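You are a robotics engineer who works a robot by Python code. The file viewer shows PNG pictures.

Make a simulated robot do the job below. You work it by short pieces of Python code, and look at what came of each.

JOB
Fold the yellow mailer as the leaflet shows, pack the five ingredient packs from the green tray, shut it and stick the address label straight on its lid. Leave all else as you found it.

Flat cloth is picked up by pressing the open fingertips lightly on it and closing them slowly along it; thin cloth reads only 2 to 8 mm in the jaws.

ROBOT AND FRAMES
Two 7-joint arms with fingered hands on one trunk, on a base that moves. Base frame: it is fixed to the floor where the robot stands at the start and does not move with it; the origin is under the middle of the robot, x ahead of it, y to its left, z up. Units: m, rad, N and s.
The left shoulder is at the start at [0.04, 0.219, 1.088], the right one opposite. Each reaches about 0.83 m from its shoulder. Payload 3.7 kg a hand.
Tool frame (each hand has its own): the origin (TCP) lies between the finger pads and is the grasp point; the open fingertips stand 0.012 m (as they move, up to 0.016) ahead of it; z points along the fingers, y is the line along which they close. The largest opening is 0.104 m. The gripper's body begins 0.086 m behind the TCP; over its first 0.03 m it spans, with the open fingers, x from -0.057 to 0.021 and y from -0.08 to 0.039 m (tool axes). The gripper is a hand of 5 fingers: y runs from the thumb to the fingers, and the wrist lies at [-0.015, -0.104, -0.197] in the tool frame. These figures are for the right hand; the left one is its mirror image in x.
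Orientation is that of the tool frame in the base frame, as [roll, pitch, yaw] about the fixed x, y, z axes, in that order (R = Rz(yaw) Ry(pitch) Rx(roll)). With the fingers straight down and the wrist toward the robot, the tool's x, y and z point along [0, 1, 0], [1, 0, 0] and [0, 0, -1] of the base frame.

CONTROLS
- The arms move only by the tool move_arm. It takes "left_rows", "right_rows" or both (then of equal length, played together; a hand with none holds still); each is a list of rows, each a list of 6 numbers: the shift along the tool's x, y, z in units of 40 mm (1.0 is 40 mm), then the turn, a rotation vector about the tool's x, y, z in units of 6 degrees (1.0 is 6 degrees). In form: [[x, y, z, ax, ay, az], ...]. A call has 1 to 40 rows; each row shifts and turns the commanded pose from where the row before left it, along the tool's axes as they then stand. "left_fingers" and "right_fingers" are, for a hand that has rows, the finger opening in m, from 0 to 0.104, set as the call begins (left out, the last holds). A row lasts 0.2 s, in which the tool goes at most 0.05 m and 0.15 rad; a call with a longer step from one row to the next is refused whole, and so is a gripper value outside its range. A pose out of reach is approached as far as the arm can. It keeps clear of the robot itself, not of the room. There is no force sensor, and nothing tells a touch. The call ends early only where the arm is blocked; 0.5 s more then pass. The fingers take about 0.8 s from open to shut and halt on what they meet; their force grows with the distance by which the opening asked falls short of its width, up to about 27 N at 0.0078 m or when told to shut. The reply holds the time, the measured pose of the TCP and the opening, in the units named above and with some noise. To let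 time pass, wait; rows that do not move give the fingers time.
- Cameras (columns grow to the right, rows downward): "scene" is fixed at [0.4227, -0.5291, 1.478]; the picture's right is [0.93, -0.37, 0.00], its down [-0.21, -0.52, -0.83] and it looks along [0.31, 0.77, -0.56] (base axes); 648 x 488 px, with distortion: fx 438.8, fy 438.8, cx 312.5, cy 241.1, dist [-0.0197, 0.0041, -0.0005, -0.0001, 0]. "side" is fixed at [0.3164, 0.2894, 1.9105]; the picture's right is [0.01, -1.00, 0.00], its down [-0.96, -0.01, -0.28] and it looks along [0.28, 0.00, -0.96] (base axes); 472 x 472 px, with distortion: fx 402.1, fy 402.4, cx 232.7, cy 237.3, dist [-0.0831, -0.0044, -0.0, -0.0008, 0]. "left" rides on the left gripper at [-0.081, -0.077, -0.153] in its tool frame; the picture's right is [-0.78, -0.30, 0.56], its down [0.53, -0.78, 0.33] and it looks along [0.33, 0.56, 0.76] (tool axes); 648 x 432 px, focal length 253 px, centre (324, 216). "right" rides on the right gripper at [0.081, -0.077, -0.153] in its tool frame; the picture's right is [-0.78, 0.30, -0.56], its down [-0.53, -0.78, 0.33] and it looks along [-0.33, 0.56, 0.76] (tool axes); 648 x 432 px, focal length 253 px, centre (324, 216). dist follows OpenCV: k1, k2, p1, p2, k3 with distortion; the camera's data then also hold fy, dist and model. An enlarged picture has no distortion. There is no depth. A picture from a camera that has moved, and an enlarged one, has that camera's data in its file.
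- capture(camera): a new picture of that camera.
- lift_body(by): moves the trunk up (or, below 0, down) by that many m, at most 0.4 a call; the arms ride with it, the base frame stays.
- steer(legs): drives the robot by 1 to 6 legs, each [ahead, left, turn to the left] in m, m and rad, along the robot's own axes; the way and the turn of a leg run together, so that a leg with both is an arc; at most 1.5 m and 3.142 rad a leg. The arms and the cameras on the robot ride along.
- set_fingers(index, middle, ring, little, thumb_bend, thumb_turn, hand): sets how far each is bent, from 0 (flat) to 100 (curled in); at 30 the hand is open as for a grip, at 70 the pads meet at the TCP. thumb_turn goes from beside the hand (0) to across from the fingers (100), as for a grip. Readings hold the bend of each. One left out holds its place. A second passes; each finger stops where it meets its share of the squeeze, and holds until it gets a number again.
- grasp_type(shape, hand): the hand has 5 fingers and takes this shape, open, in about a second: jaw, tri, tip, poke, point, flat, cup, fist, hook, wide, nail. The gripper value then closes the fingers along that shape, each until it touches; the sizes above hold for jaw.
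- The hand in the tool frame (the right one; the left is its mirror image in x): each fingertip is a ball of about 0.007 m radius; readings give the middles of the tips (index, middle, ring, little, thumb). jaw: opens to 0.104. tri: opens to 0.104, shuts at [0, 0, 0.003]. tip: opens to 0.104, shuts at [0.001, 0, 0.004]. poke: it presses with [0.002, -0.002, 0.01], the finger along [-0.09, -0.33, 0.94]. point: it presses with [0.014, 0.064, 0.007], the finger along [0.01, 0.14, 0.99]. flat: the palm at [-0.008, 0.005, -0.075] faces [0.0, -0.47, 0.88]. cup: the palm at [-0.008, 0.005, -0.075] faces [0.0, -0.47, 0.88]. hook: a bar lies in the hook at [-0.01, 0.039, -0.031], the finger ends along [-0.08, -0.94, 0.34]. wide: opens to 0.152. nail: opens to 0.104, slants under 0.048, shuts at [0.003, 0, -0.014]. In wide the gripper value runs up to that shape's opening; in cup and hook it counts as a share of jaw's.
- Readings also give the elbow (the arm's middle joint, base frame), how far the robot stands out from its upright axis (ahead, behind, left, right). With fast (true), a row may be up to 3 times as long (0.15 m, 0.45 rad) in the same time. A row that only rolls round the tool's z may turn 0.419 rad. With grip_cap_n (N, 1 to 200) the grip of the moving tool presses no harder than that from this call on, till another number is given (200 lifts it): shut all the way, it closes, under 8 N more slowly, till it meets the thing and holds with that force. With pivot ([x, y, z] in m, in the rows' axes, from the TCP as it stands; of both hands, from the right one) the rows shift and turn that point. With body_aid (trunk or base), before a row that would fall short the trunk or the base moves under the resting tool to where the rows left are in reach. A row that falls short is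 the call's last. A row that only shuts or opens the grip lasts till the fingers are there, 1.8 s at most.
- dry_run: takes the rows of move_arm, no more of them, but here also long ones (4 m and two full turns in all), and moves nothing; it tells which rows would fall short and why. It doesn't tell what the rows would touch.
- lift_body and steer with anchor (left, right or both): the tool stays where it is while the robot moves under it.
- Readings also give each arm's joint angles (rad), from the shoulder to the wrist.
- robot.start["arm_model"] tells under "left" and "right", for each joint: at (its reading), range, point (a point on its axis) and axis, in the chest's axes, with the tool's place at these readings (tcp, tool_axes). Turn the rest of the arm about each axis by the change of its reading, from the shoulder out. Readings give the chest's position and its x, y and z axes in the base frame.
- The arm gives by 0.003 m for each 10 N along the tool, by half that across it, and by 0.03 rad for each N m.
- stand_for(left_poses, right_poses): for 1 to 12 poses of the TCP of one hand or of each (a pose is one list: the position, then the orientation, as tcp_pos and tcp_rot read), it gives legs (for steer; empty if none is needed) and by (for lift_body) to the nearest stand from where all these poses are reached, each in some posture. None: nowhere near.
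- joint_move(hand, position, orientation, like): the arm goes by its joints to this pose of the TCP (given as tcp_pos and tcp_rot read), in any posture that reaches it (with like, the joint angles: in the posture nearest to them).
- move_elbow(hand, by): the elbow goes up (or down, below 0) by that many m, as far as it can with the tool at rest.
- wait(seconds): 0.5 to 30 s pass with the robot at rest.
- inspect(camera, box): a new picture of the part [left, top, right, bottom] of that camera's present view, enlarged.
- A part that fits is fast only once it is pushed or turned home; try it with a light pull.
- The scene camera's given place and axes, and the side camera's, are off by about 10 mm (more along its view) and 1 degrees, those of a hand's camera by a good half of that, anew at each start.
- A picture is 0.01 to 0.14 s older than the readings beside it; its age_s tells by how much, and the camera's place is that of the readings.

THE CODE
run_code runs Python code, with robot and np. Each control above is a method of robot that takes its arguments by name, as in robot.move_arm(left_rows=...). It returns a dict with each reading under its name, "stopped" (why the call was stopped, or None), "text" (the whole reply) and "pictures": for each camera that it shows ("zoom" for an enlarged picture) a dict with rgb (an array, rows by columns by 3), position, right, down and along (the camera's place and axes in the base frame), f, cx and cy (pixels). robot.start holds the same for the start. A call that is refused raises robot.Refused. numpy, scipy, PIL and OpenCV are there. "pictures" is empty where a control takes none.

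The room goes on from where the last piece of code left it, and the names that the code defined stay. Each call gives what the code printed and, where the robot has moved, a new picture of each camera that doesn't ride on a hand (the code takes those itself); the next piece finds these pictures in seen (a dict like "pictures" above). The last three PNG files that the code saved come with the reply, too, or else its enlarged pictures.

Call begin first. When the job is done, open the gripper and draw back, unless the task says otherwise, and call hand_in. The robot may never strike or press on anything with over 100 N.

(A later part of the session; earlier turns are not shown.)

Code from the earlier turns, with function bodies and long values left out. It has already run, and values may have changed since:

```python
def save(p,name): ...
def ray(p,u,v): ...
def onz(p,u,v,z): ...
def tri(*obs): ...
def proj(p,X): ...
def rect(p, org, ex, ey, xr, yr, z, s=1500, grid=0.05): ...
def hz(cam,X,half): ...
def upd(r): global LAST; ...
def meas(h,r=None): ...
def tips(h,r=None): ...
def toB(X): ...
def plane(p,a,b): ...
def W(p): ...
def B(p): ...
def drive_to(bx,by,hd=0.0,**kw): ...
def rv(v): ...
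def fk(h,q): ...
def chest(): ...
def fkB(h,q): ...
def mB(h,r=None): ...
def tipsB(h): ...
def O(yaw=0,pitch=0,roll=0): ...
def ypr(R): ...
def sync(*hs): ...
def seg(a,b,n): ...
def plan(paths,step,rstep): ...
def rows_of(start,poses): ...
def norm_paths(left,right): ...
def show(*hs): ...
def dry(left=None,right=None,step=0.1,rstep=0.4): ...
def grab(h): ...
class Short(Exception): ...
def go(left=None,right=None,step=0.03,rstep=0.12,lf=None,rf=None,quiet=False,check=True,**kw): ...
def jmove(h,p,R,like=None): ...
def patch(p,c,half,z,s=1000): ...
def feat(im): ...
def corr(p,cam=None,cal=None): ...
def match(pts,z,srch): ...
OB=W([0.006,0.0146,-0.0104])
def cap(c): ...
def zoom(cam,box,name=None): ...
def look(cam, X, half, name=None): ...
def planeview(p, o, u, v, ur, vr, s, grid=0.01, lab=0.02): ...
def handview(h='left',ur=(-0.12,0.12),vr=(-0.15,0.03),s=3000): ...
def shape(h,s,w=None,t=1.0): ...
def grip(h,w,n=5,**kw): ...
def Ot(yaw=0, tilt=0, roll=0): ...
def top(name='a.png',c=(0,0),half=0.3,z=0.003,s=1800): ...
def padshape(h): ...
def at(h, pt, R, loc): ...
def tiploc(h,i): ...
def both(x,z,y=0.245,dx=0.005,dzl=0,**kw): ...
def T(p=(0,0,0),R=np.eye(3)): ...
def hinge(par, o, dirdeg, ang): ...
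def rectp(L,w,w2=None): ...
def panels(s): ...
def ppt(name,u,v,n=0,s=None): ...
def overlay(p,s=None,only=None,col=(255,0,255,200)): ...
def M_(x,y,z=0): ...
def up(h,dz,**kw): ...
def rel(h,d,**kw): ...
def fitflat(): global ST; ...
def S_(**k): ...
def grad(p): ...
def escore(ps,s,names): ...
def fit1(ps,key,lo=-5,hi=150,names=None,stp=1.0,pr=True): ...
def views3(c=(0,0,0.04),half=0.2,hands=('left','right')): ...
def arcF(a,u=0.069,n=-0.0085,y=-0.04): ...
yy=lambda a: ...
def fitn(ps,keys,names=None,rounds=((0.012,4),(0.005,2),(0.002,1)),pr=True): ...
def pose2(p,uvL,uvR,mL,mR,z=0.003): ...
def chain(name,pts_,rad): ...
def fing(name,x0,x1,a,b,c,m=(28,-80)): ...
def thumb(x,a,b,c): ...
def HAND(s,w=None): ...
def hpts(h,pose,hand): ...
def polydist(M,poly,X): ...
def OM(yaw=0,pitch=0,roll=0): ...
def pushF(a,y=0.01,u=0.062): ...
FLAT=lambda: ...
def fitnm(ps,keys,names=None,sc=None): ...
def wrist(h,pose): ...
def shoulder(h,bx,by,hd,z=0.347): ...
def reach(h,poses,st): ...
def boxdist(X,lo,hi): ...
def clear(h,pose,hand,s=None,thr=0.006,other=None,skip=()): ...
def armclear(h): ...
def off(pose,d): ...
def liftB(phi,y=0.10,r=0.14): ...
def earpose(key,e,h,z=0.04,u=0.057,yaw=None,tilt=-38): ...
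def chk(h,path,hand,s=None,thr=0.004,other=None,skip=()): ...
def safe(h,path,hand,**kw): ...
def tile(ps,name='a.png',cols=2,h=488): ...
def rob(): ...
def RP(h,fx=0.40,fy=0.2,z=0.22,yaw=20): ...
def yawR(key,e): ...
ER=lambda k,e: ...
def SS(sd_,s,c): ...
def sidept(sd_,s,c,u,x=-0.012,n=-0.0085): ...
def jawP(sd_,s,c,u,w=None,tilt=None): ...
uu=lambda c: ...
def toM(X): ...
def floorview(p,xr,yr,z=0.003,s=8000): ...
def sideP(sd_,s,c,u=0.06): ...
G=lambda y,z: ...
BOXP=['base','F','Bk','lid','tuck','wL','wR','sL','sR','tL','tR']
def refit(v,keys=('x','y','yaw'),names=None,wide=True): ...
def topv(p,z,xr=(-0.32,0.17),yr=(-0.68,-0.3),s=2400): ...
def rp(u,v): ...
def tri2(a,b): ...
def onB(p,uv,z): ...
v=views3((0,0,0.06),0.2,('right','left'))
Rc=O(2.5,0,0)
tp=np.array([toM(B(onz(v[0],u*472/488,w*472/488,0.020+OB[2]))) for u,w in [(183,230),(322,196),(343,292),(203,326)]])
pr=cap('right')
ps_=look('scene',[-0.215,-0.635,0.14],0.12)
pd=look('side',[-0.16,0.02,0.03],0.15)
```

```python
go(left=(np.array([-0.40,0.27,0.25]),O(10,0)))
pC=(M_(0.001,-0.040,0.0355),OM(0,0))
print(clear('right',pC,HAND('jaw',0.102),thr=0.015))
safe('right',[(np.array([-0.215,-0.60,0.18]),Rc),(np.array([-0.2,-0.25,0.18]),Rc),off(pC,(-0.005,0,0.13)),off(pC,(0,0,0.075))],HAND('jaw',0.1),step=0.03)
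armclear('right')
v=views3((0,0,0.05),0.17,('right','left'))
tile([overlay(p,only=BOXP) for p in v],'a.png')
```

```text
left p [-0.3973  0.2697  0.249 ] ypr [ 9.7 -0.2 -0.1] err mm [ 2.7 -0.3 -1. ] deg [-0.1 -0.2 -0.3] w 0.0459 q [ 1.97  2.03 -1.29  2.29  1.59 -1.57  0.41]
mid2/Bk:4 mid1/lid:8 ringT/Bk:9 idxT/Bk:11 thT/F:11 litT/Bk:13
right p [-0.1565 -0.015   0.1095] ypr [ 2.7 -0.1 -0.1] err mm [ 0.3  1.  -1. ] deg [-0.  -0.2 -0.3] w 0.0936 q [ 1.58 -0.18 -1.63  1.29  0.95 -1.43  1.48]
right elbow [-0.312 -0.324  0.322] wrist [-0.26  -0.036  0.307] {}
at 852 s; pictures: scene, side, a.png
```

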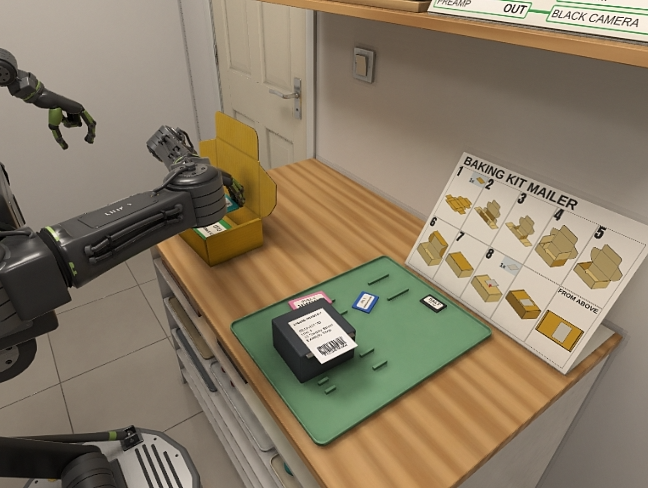

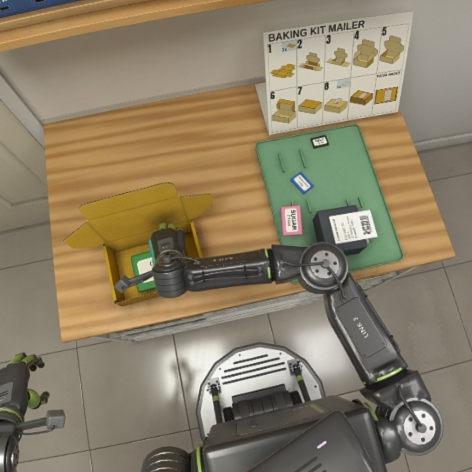

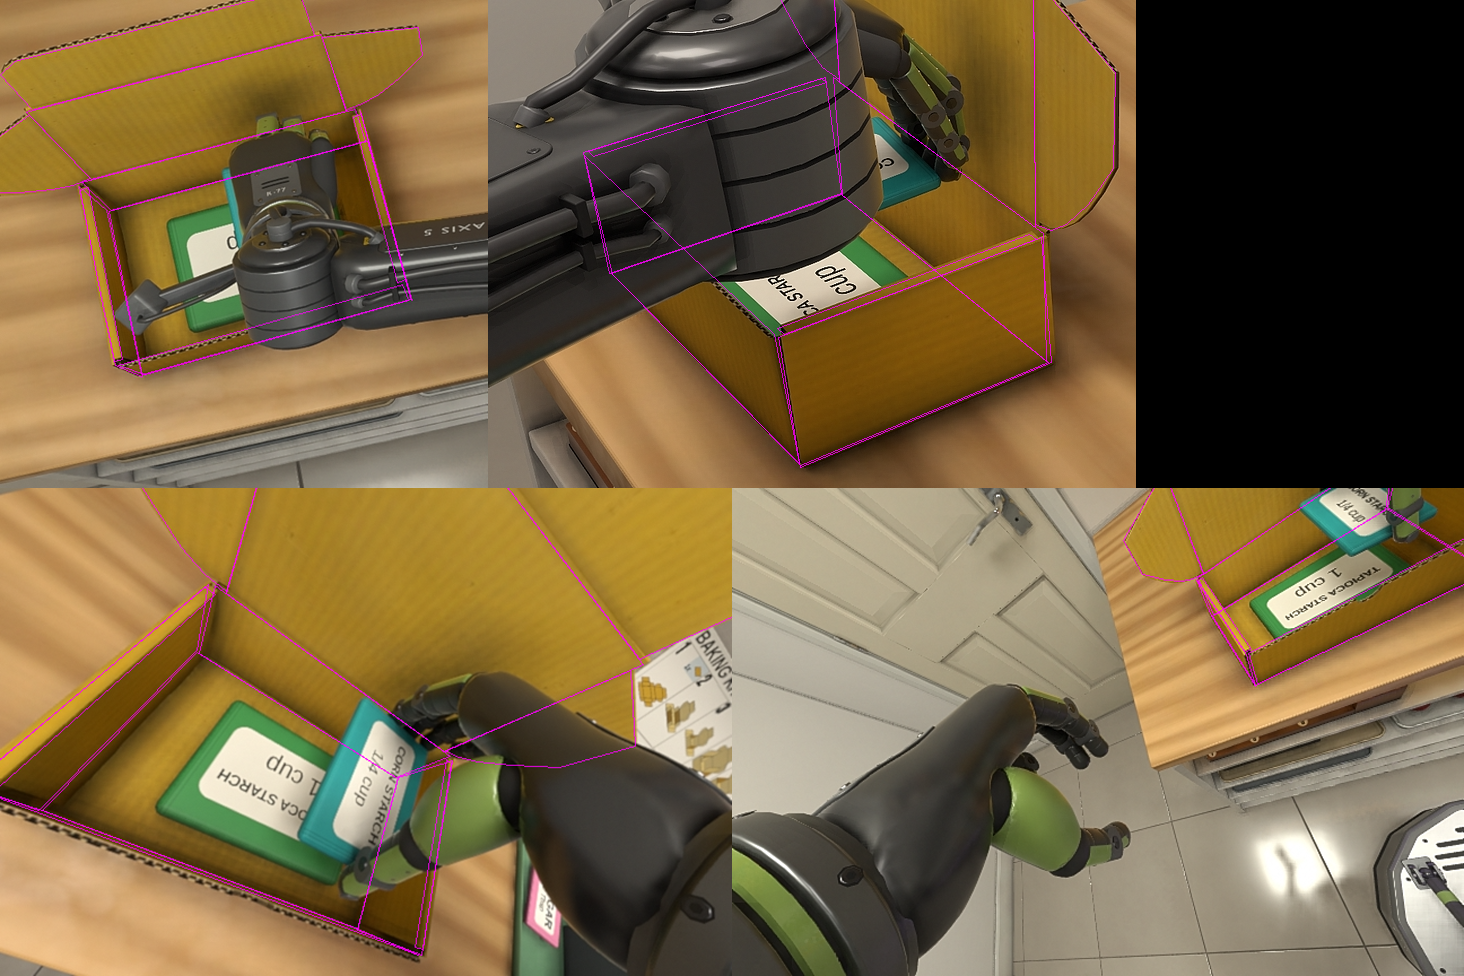

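```python
go(right=off(pC,(0,0,0.015)),step=0.012)
go(right=off(pC,(0,0,0.0)),step=0.005)
grip('right',0.103)
show('right'); print(toM(tipsB('right')).round(4))
go(right=off(pC,(0,0,0.03)),step=0.008)
v=views3((0,0,0.05),0.17,('right','left'))
tile([overlay(p,only=BOXP) for p in v],'a.png')
```

```text
right p [-0.158  -0.015   0.0496] ypr [ 2.7 -0.1  0. ] err mm [-1.2  1.1 -0.9] deg [ 0.  -0.1 -0.3] w 0.0937 q [ 1.4  -0.18 -1.63  1.25  0.78 -1.4   1.48]
right p [-0.1575 -0.0155  0.0349] ypr [ 2.7 -0.1 -0.1] err mm [-0.7  0.5 -0.6] deg [-0.1 -0.1 -0.3] w 0.0937 q [ 1.36 -0.19 -1.62  1.23  0.73 -1.4   1.47]
right p [-0.1578 -0.0155  0.0351] ypr [ 2.7 -0.1  0. ] err mm [-1.   0.6 -0.4] deg [ 0.  -0.1 -0.3] w 0.1029 q [ 1.36 -0.19 -1.62  1.24  0.73 -1.4   1.47]
[[ 0.054  -0.0332  0.0314]
 [ 0.0585 -0.0509  0.0312]
 [ 0.0594 -0.0665  0.0343]
 [ 0.0572 -0.0828  0.0546]
 [-0.0594 -0.0395  0.0332]]
right p [-0.1566 -0.015   0.0649] ypr [ 2.7 -0.1 -0.1] err mm [ 0.2  1.  -0.6] deg [-0.1 -0.1 -0.2] w 0.1029 q [ 1.4  -0.18 -1.57  1.26  0.76 -1.45  1.45]
at 857 s; pictures: scene, side, a.png
```

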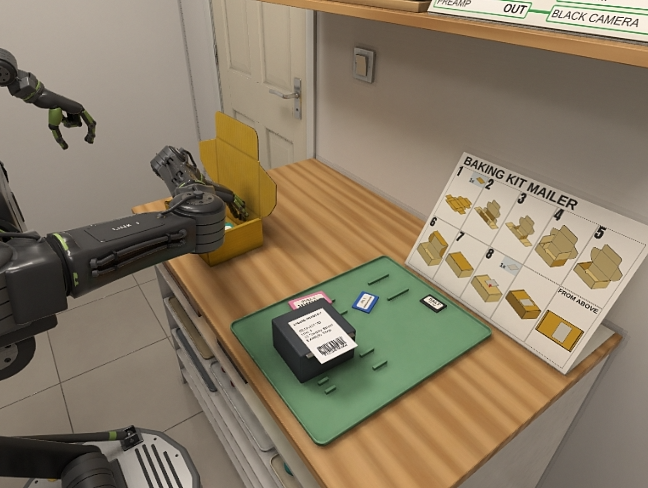

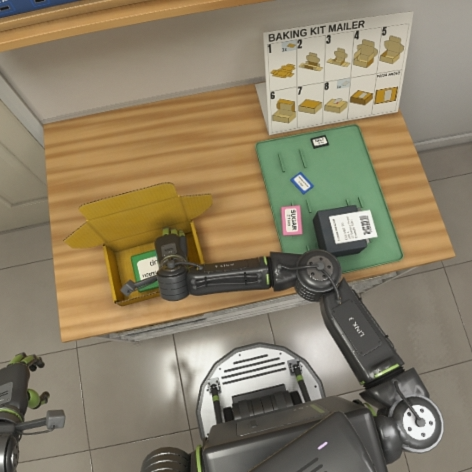

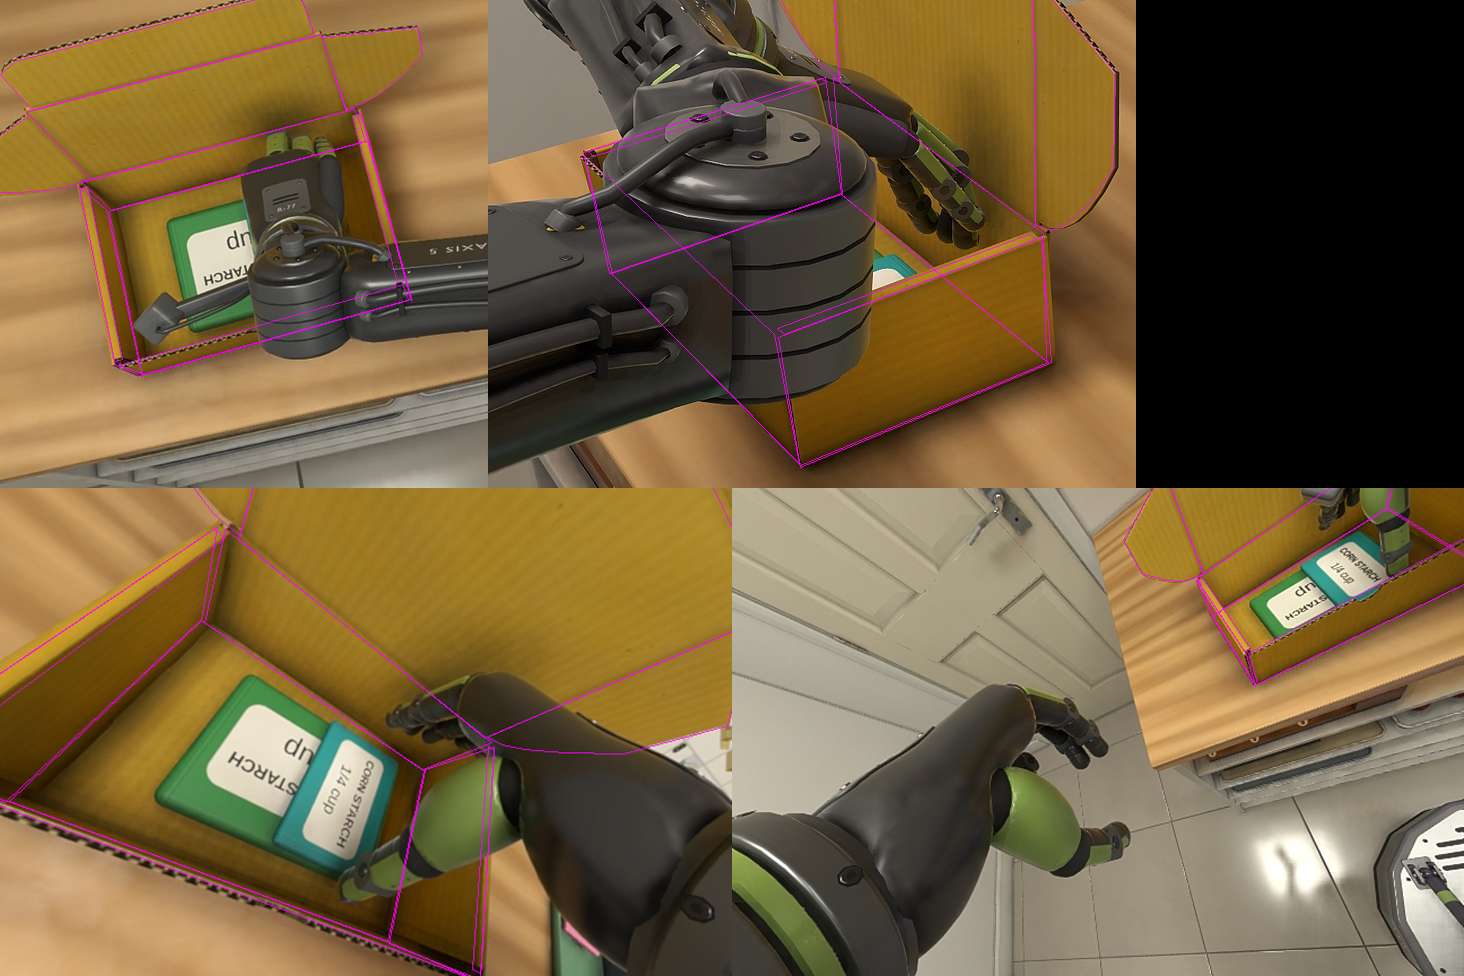

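```python
go(right=[off(pC,(-0.004,0,0.11)),(np.array([-0.2,-0.12,0.17]),OM(0,0)),(np.array([-0.15,-0.36,0.15]),O(-11,0))],step=0.03)
shape('right','tri',0.104,t=0.5)
go(right=(np.array([-0.113,-0.356,0.10]),O(-11,0)))
print(tipsB('right').round(4)); armclear('right')
pr=cap('right'); ps_=look('scene',[-0.113,-0.362,0.03],0.1); pd=look('side',[-0.113,-0.362,0.03],0.13)
tile([pr,ps_,pd,topv(pr,0.013,xr=(-0.2,-0.03),yr=(-0.45,-0.28),s=3000)],'a.png')
```

```text
right p [-0.151  -0.3576  0.1506] ypr [-11.    0.2  -0.2] err mm [-1.   2.4  0.6] deg [-0.1  0.2 -0. ] w 0.1029 q [ 1.54  0.8  -1.45  1.98  0.96 -1.53  1.35]
right p [-0.1115 -0.3547  0.1002] ypr [-11.    0.3  -0.3] err mm [1.5 1.3 0.2] deg [-0.2  0.4  0. ] w 0.1029 q [ 1.44  0.73 -1.49  1.82  0.86 -1.41  1.31]
[[-0.057  -0.3569  0.0964]
 [-0.0554 -0.3746  0.0962]
 [-0.1225 -0.3779  0.1549]
 [-0.1256 -0.3886  0.1617]
 [-0.17   -0.3437  0.0987]]
right elbow [-0.371 -0.599  0.294] wrist [-0.215 -0.351  0.299] {}
at 865 s; pictures: scene, side, a.png
```

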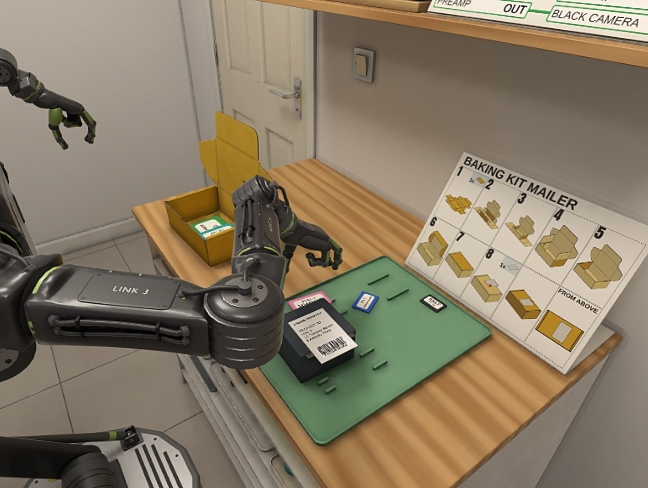

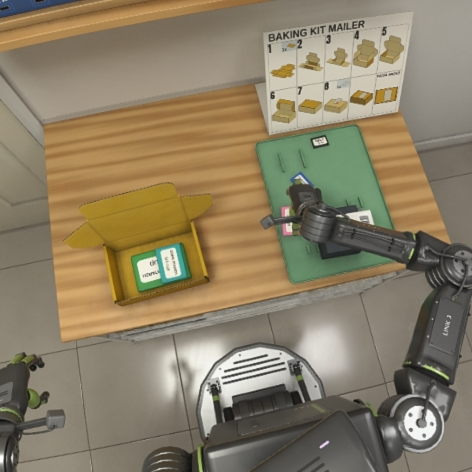

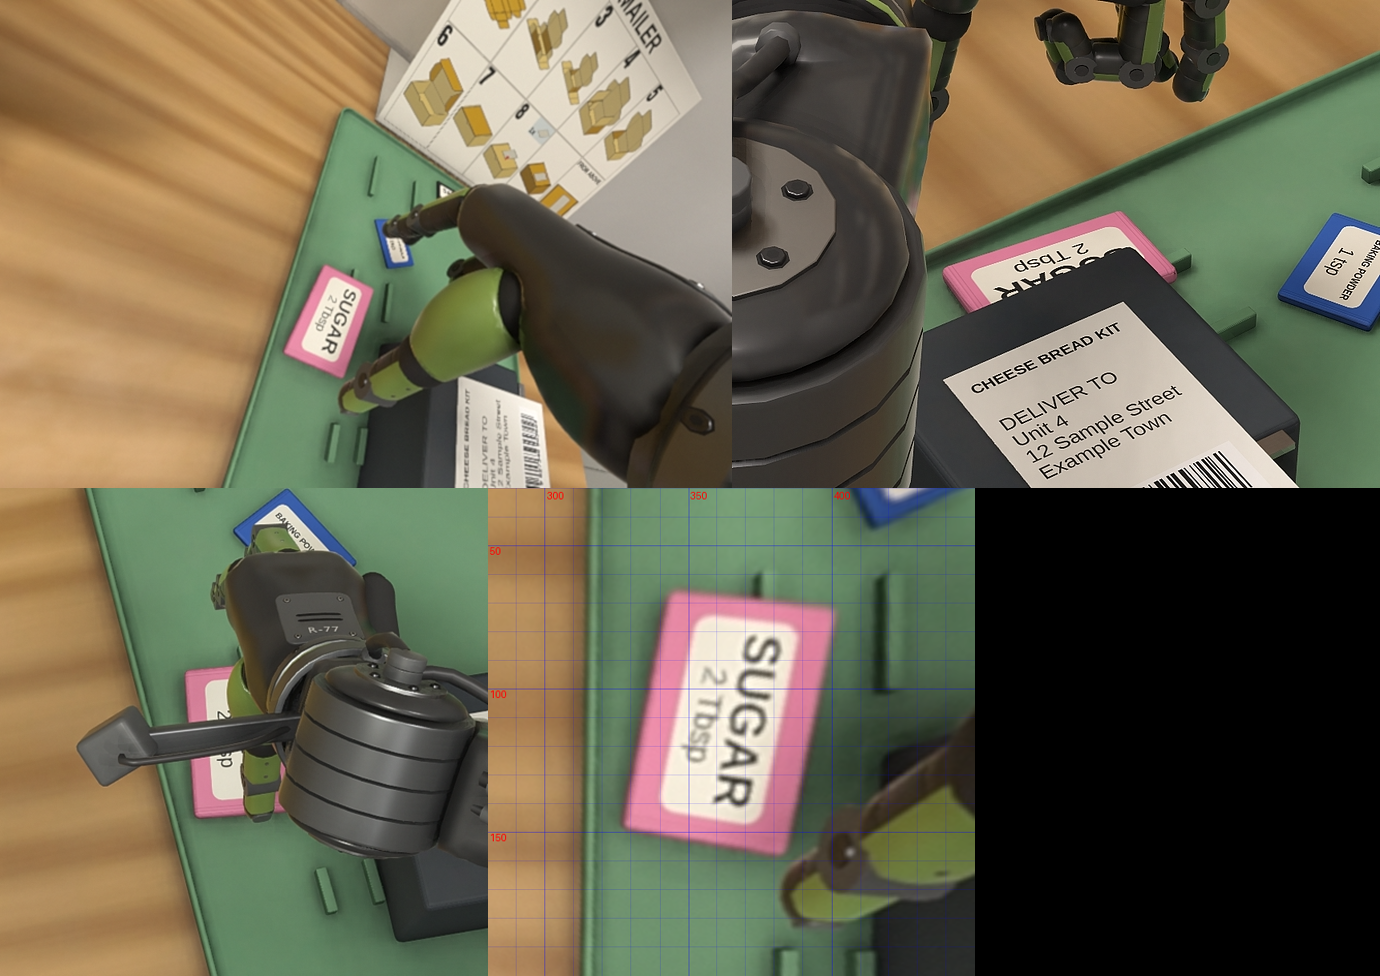

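```python
z1=look('right',[-0.113,-0.362,0.012],0.06)
z2=look('scene',[-0.113,-0.362,0.012],0.05)
z3=look('left',[-0.113,-0.362,0.012],0.06)
tile([z1,z2,z3],'a.png',h=488)
print(z1['rgb'].shape,z2['rgb'].shape)
```

```text
(432, 648, 3) (488, 648, 3)
at 865 s; pictures: a.png
```

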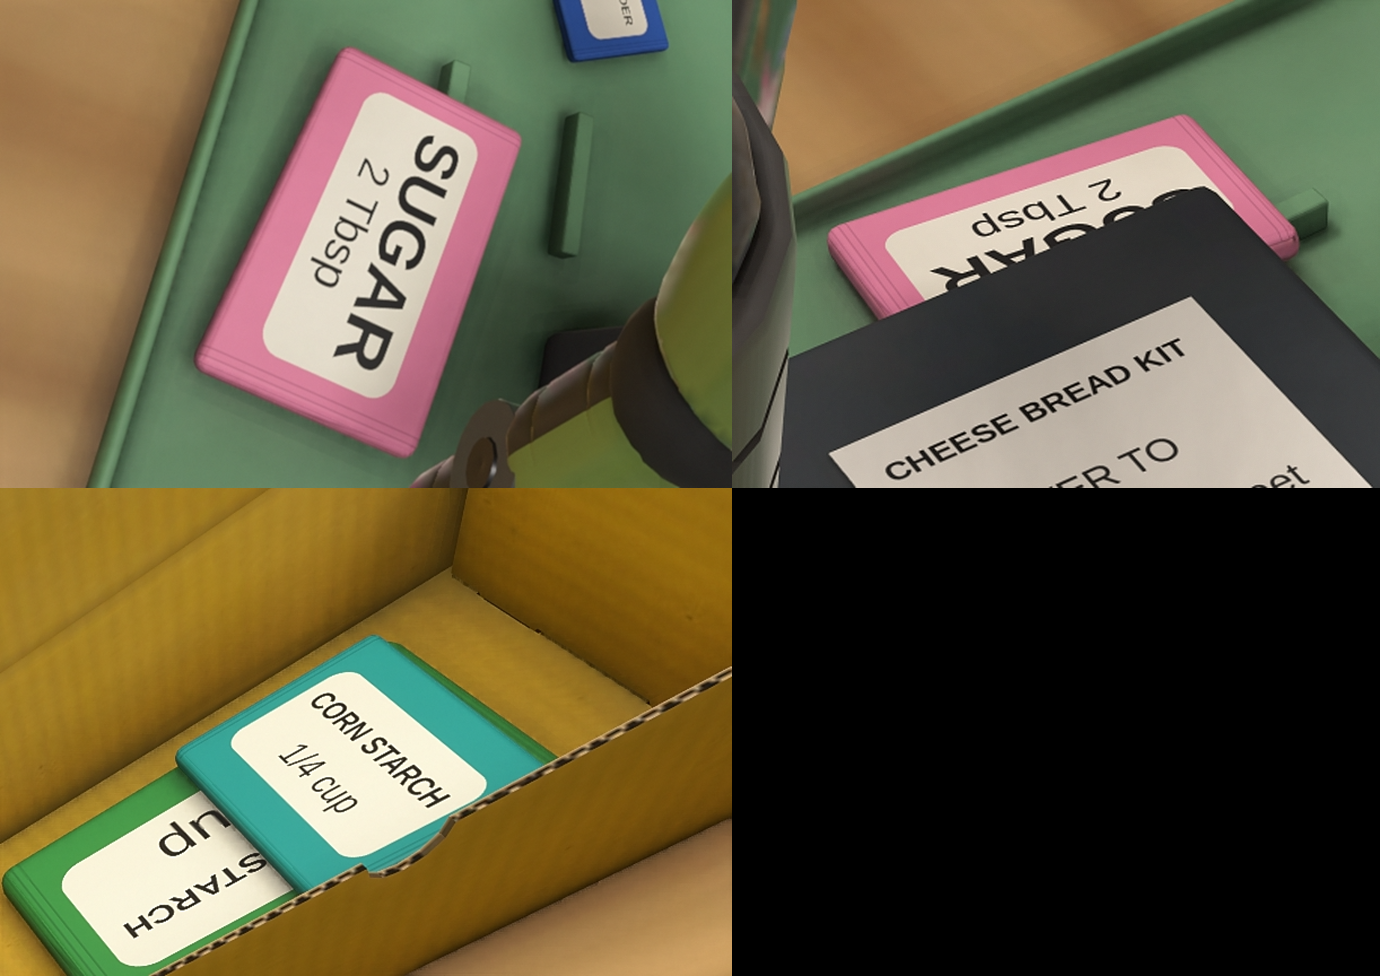

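```python
k=432/488
def T2(a,b): 
    X,r=tri((z1,a[0]*k,a[1]*k),(z2,b[0]-732,b[1])); return B(X).round(4),r
print('RL',T2((346,48),(1184,115)))
print('RR',T2((521,134),(1296,238)))
print('FL',T2((197,352),(832,228)))
print('rib',T2((456,60),(1311,187)),T2((470,66),(1327,199)))
```

```text
RL (array([-0.0666, -0.3446,  0.0127]), [0.0001, 0.0001])
RR (array([-0.0758, -0.3962,  0.0205]), [0.0004, 0.0004])
FL (array([-0.1456, -0.3283,  0.0097]), [0.0001, 0.0001])
rib (array([-0.0576, -0.3776,  0.0114]), [0.0, 0.0]) (array([-0.0574, -0.3824,  0.0113]), [0.0002, 0.0002])
at 865 s; pictures: none, as the robot has not moved
```

```python
pS=(np.array([-0.110,-0.3555,0.0140]),O(-7,-1,-6))
print(clear('right',pS,HAND('tri',0.104),thr=0.012))
go(right=(pS[0]+[0,0.003,0.04],pS[1]),step=0.015)
go(right=pS,step=0.008)
print(tipsB('right').round(4))
z1=look('right',[-0.113,-0.362,0.012],0.07); z2=look('side',[-0.113,-0.362,0.03],0.1); z3=look('scene',[-0.113,-0.362,0.03],0.08)
tile([z1,z2,z3],'a.png')
```

```text
idxT/tray:1 thT/tray:1 midT/tray:2 idxT/table:3 thT/table:3 midT/table:4
right p [-0.1092 -0.3513  0.0537] ypr [-7.  -0.9 -6.4] err mm [ 0.8  1.2 -0.3] deg [-0.4  0.1 -0. ] w 0.1029 q [ 1.38  0.67 -1.56  1.77  0.73 -1.39  1.28]
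right p [-0.11   -0.3543  0.0134] ypr [-7.2 -1.1 -6.5] err mm [-0.   1.2 -0.6] deg [-0.5 -0.1 -0.2] w 0.1029 q [ 1.32  0.66 -1.6   1.74  0.66 -1.32  1.32]
[[-0.0554 -0.3534  0.01  ]
 [-0.0527 -0.3709  0.0119]
 [-0.12   -0.3721  0.0703]
 [-0.1226 -0.3821  0.0782]
 [-0.1691 -0.3475  0.0105]]
at 868 s; pictures: scene, side, a.png
```

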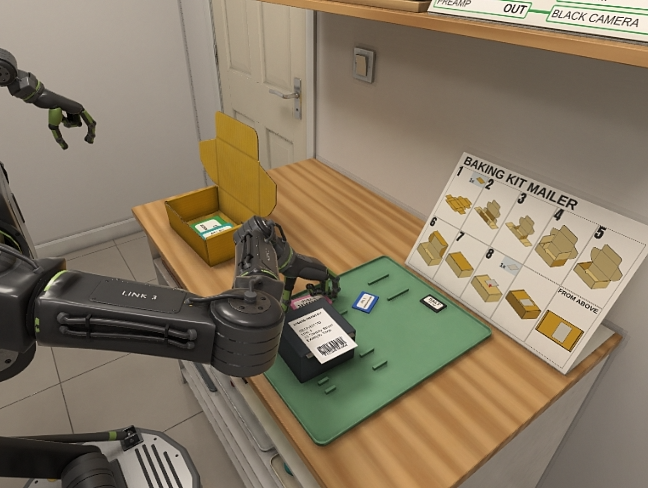

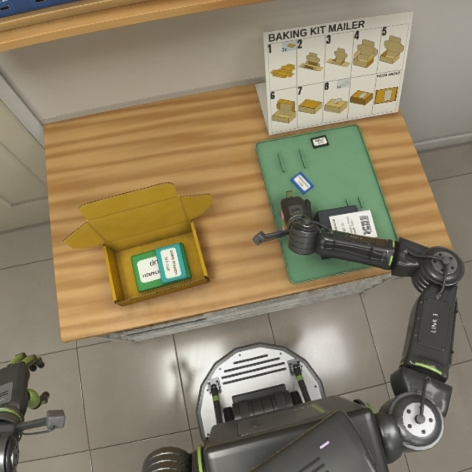

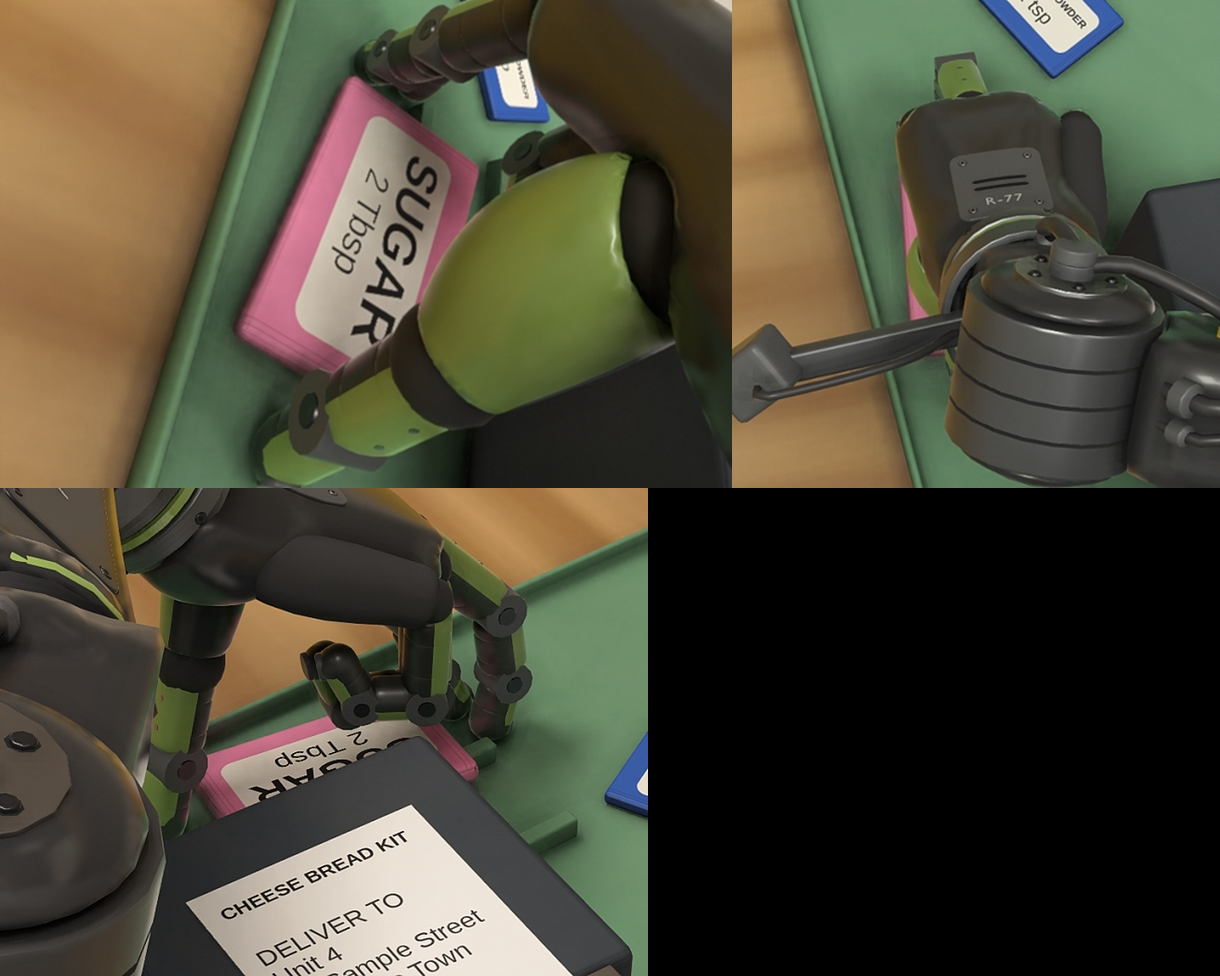

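```python
go(right=(pS[0]+[0,0.0015,0.0003],pS[1]),step=0.008)
grip('right',0.090)
grip('right',0.068,n=7)
show('right'); print(tipsB('right').round(4))
go(right=(pS[0]+[0,0.004,0.035],pS[1]),step=0.007)
z1=look('right',[-0.113,-0.362,0.04],0.07); z2=look('side',[-0.113,-0.362,0.03],0.1); z3=look('scene',[-0.113,-0.362,0.05],0.08)
tile([z1,z2,z3],'a.png')
```

```text
right p [-0.1114 -0.3522  0.0149] ypr [-7.3 -1.  -6.4] err mm [-1.4  1.8  0.6] deg [-0.4  0.1 -0.3] w 0.1023 q [ 1.32  0.66 -1.6   1.74  0.66 -1.32  1.32]
right p [-0.1107 -0.3531  0.0164] ypr [-7.1 -0.8 -6.2] err mm [-0.7  0.9  2.1] deg [-0.2  0.3 -0.1] w 0.0828 q [ 1.32  0.66 -1.6   1.74  0.67 -1.32  1.32]
[[-0.0632 -0.352   0.0129]
 [-0.0651 -0.3686  0.0137]
 [-0.1175 -0.3703  0.0836]
 [-0.1198 -0.3816  0.089 ]
 [-0.1584 -0.3491  0.014 ]]
right p [-0.1115 -0.3507  0.0486] ypr [-7.2 -0.9 -6.4] err mm [-1.5  0.8 -0.4] deg [-0.4  0.1 -0.2] w 0.0827 q [ 1.37  0.67 -1.56  1.77  0.72 -1.38  1.29]
at 874 s; pictures: scene, side, a.png
```

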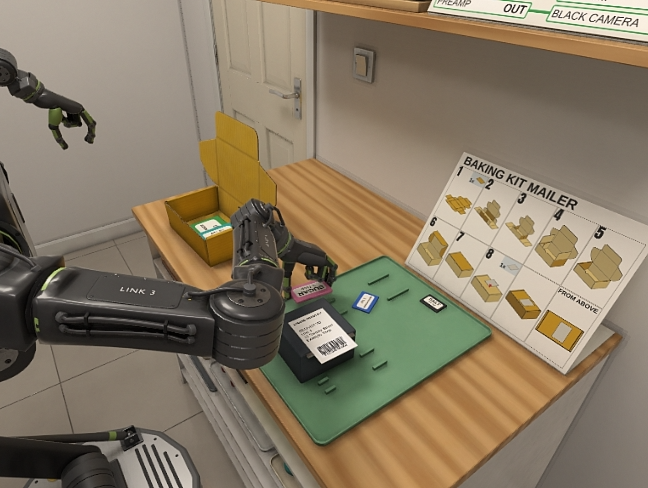

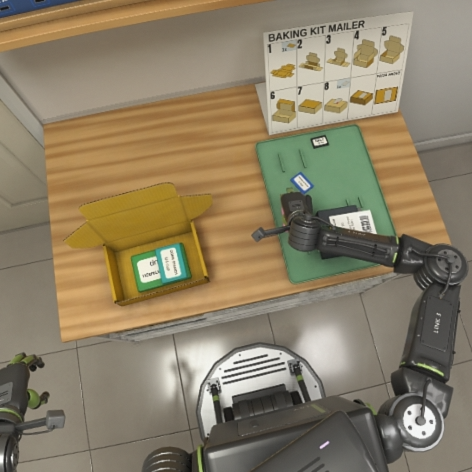

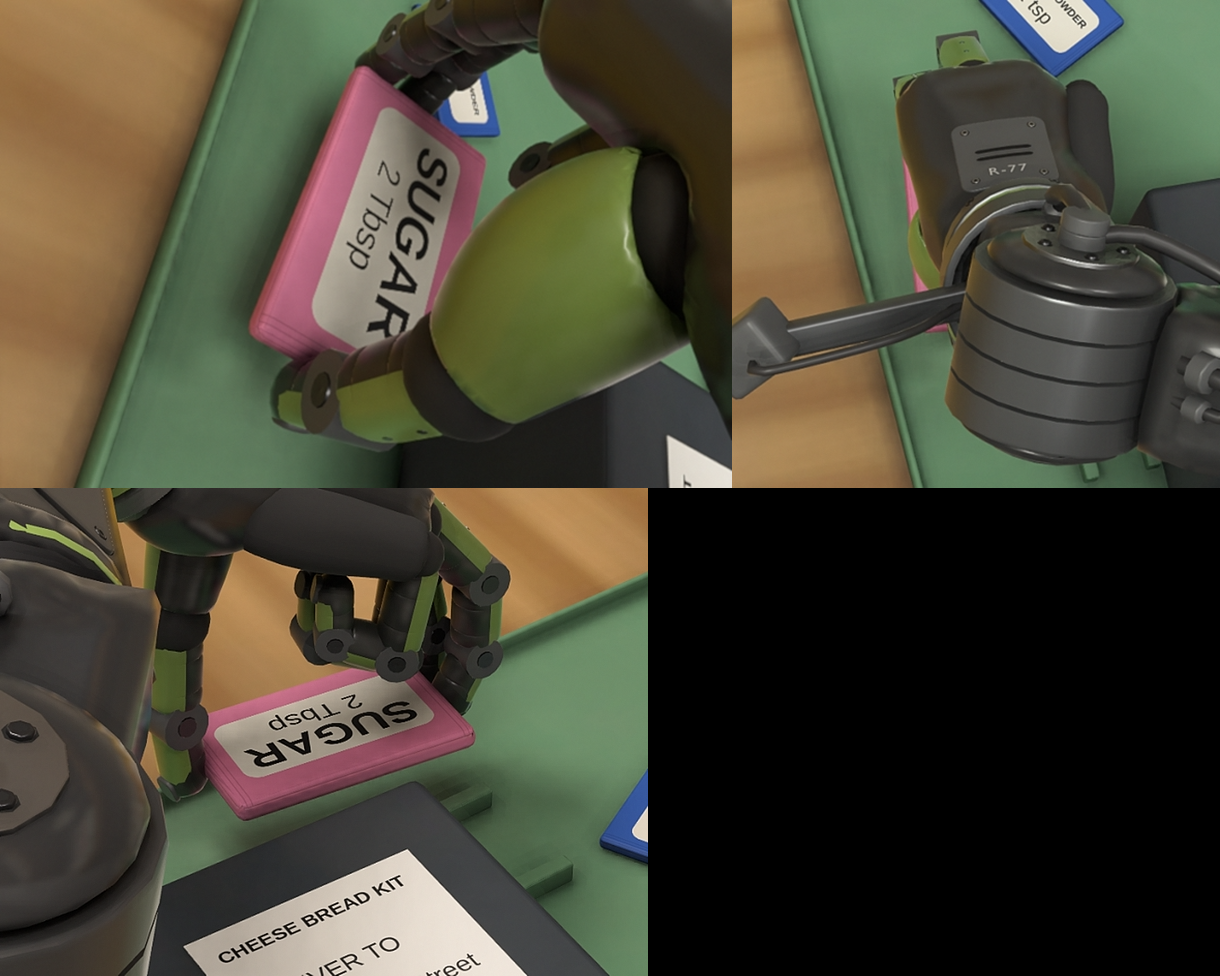

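```python
pD=(M_(0.0,0.043,0.0345),OM(3,-1,-4))
safe('right',[(np.array([-0.115,-0.345,0.15]),pS[1]),(np.array([-0.19,-0.15,0.16]),pD[1]),off(pD,(-0.005,0,0.12)),off(pD,(0,0,0.03))],HAND('tri',0.09),step=0.025)
armclear('right')
v=views3((0,0,0.05),0.17,('right','left'))
tile([overlay(p,only=BOXP) for p in v],'a.png')
```

```text
Traceback (most recent call last):
  File "code119", line 2, in <module>
    safe('right',[(np.array([-0.115,-0.345,0.15]),pS[1]),(np.array([-0.19,-0.15,0.16]),pD[1]),off(pD,(-0.005,0,0.12)),off(pD,(0,0,0.03))],HAND('tri',0.09),step=0.025)
    ~~~~^^^^^^^^^^^^^^^^^^^^^^^^^^^^^^^^^^^^^^^^^^^^^^^^^^^^^^^^^^^^^^^^^^^^^^^^^^^^^^^^^^^^^^^^^^^^^^^^^^^^^^^^^^^^^^^^^^^^^^^^^^^^^^^^^^^^^^^^^^^^^^^^^^^^^^^^^^^^^^
  File "code55", line 11, in safe
    return go(**{h:path},**kw)
  File "code15", line 10, in go
    if bad or 'every row is in reach' not in r['text']: raise Short('NOT MOVED (%d rows) '%len(idx)+' | '.join(bad)+('' if bad else r['text']))
                                                        ^^^^^^^^^^^^^^^^^^^^^^^^^^^^^^^^^^^^^^^^^^^^^^^^^^^^^^^^^^^^^^^^^^^^^^^^^^^^^^^^^^^^^^^
Short: NOT MOVED (27 rows) right hand would fall short: row 23, 27 (row 23: joint 2 at its end (1 is at the shoulder); short by 0.025 m and 0.0 rad; no clear posture reaches the last pose from here; it does with the base 0.071 m ahead and 0.071 to the left; it does with the tool turned by [0.244, 0.087, 0.0] rad about the base axes; with body_aid the robot looks for a place from which the rows are in reach)
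at 874 s; pictures: scene, side
```

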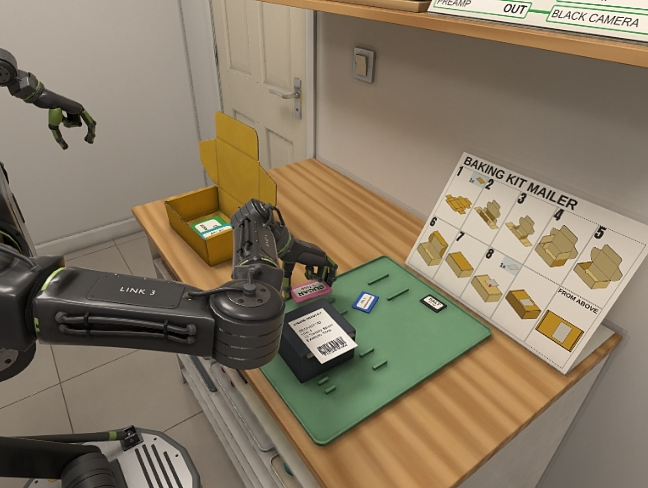

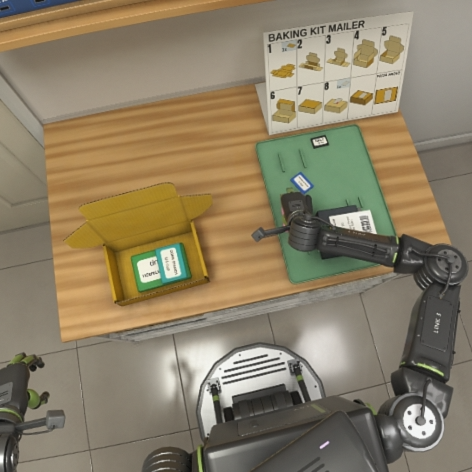

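```python
go(right=[(np.array([-0.115,-0.345,0.15]),pS[1]),(np.array([-0.2,-0.33,0.17]),pD[1])],step=0.025)
drive_to(-0.645,-0.04,0.0); sync()
safe('right',[off(pD,(-0.015,0,0.125)),off(pD,(0,0,0.08)),off(pD,(0,0,0.03))],HAND('tri',0.09),step=0.025)
armclear('right')
v=views3((0,0,0.05),0.17,('right','left'))
tile([overlay(p,only=BOXP) for p in v],'a.png')
```

```text
right p [-0.1999 -0.3288  0.1705] ypr [ 5.9 -1.1 -4.3] err mm [0.1 1.2 0.5] deg [-0.3 -0.1  0. ] w 0.0826 q [ 1.55  0.82 -1.4   2.17  1.   -1.54  1.19]
robot at [-0.6495 -0.0388] -0.4550042946550685
right p [-0.1613  0.0687  0.0641] ypr [ 5.9 -1.2 -3.9] err mm [ 0.8  1.9 -0.4] deg [ 0.1 -0.2  0. ] w 0.0826 q [ 1.43 -0.   -1.61  1.55  0.76 -1.52  1.46]
right elbow [-0.292 -0.238  0.274] wrist [-0.268  0.054  0.26 ] {}
at 882 s; pictures: scene, side, a.png
```

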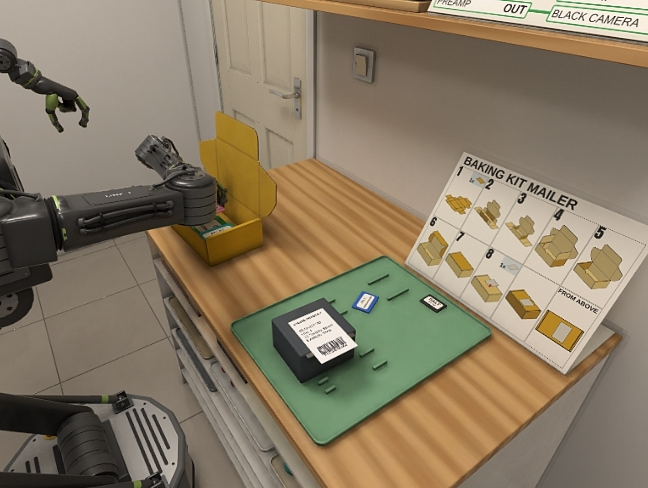

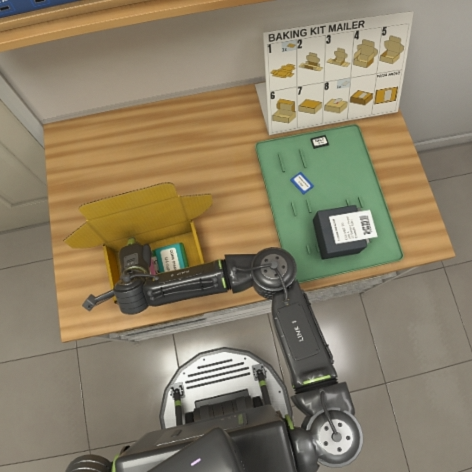

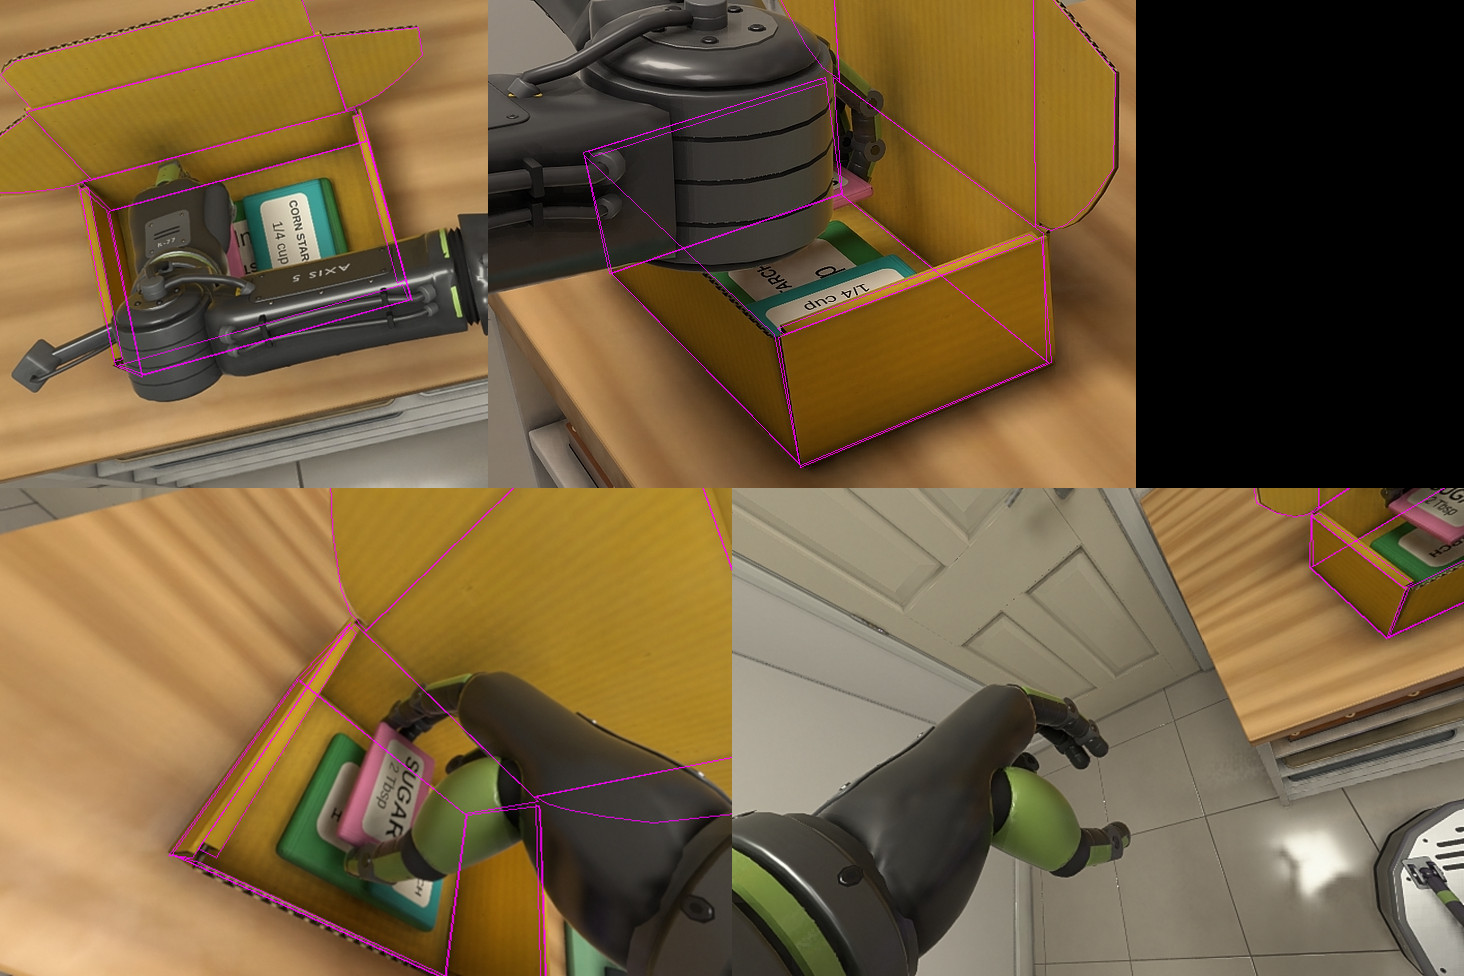

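```python
go(right=off(pD,(0,0.001,0.0)),step=0.007)
grip('right',0.097)
go(right=off(pD,(0,0.001,0.03)),step=0.008)
go(right=[off(pD,(-0.003,0,0.11)),(np.array([-0.24,-0.25,0.19]),O(0,0))],step=0.03)
v=views3((0,0,0.05),0.17,('right','left'))
refit(v)
tile([overlay(p,only=BOXP) for p in v],'a.png')
```

```text
right p [-0.1594  0.0683  0.0348] ypr [ 5.8 -0.8 -3.7] err mm [2.7 0.5 0.3] deg [ 0.3  0.2 -0.1] w 0.0826 q [ 1.38 -0.01 -1.65  1.52  0.72 -1.47  1.48]
right p [-0.1595  0.0677  0.0656] ypr [ 5.7 -0.8 -3.6] err mm [ 2.6 -0.1  1.1] deg [ 0.4  0.3 -0.2] w 0.0959 q [ 1.43 -0.   -1.6   1.54  0.76 -1.52  1.46]
right p [-0.2408 -0.2484  0.1906] ypr [-0.2  0.1  0.5] err mm [-0.8  1.6  0.6] deg [ 0.5  0.1 -0.2] w 0.0959 q [ 1.55  1.1  -1.27  2.36  1.15 -1.56  1.22]
{'x': -0.1598, 'y': 0.0237, 'yaw': 3.0} 8519
at 889 s; pictures: scene, side, a.png
```

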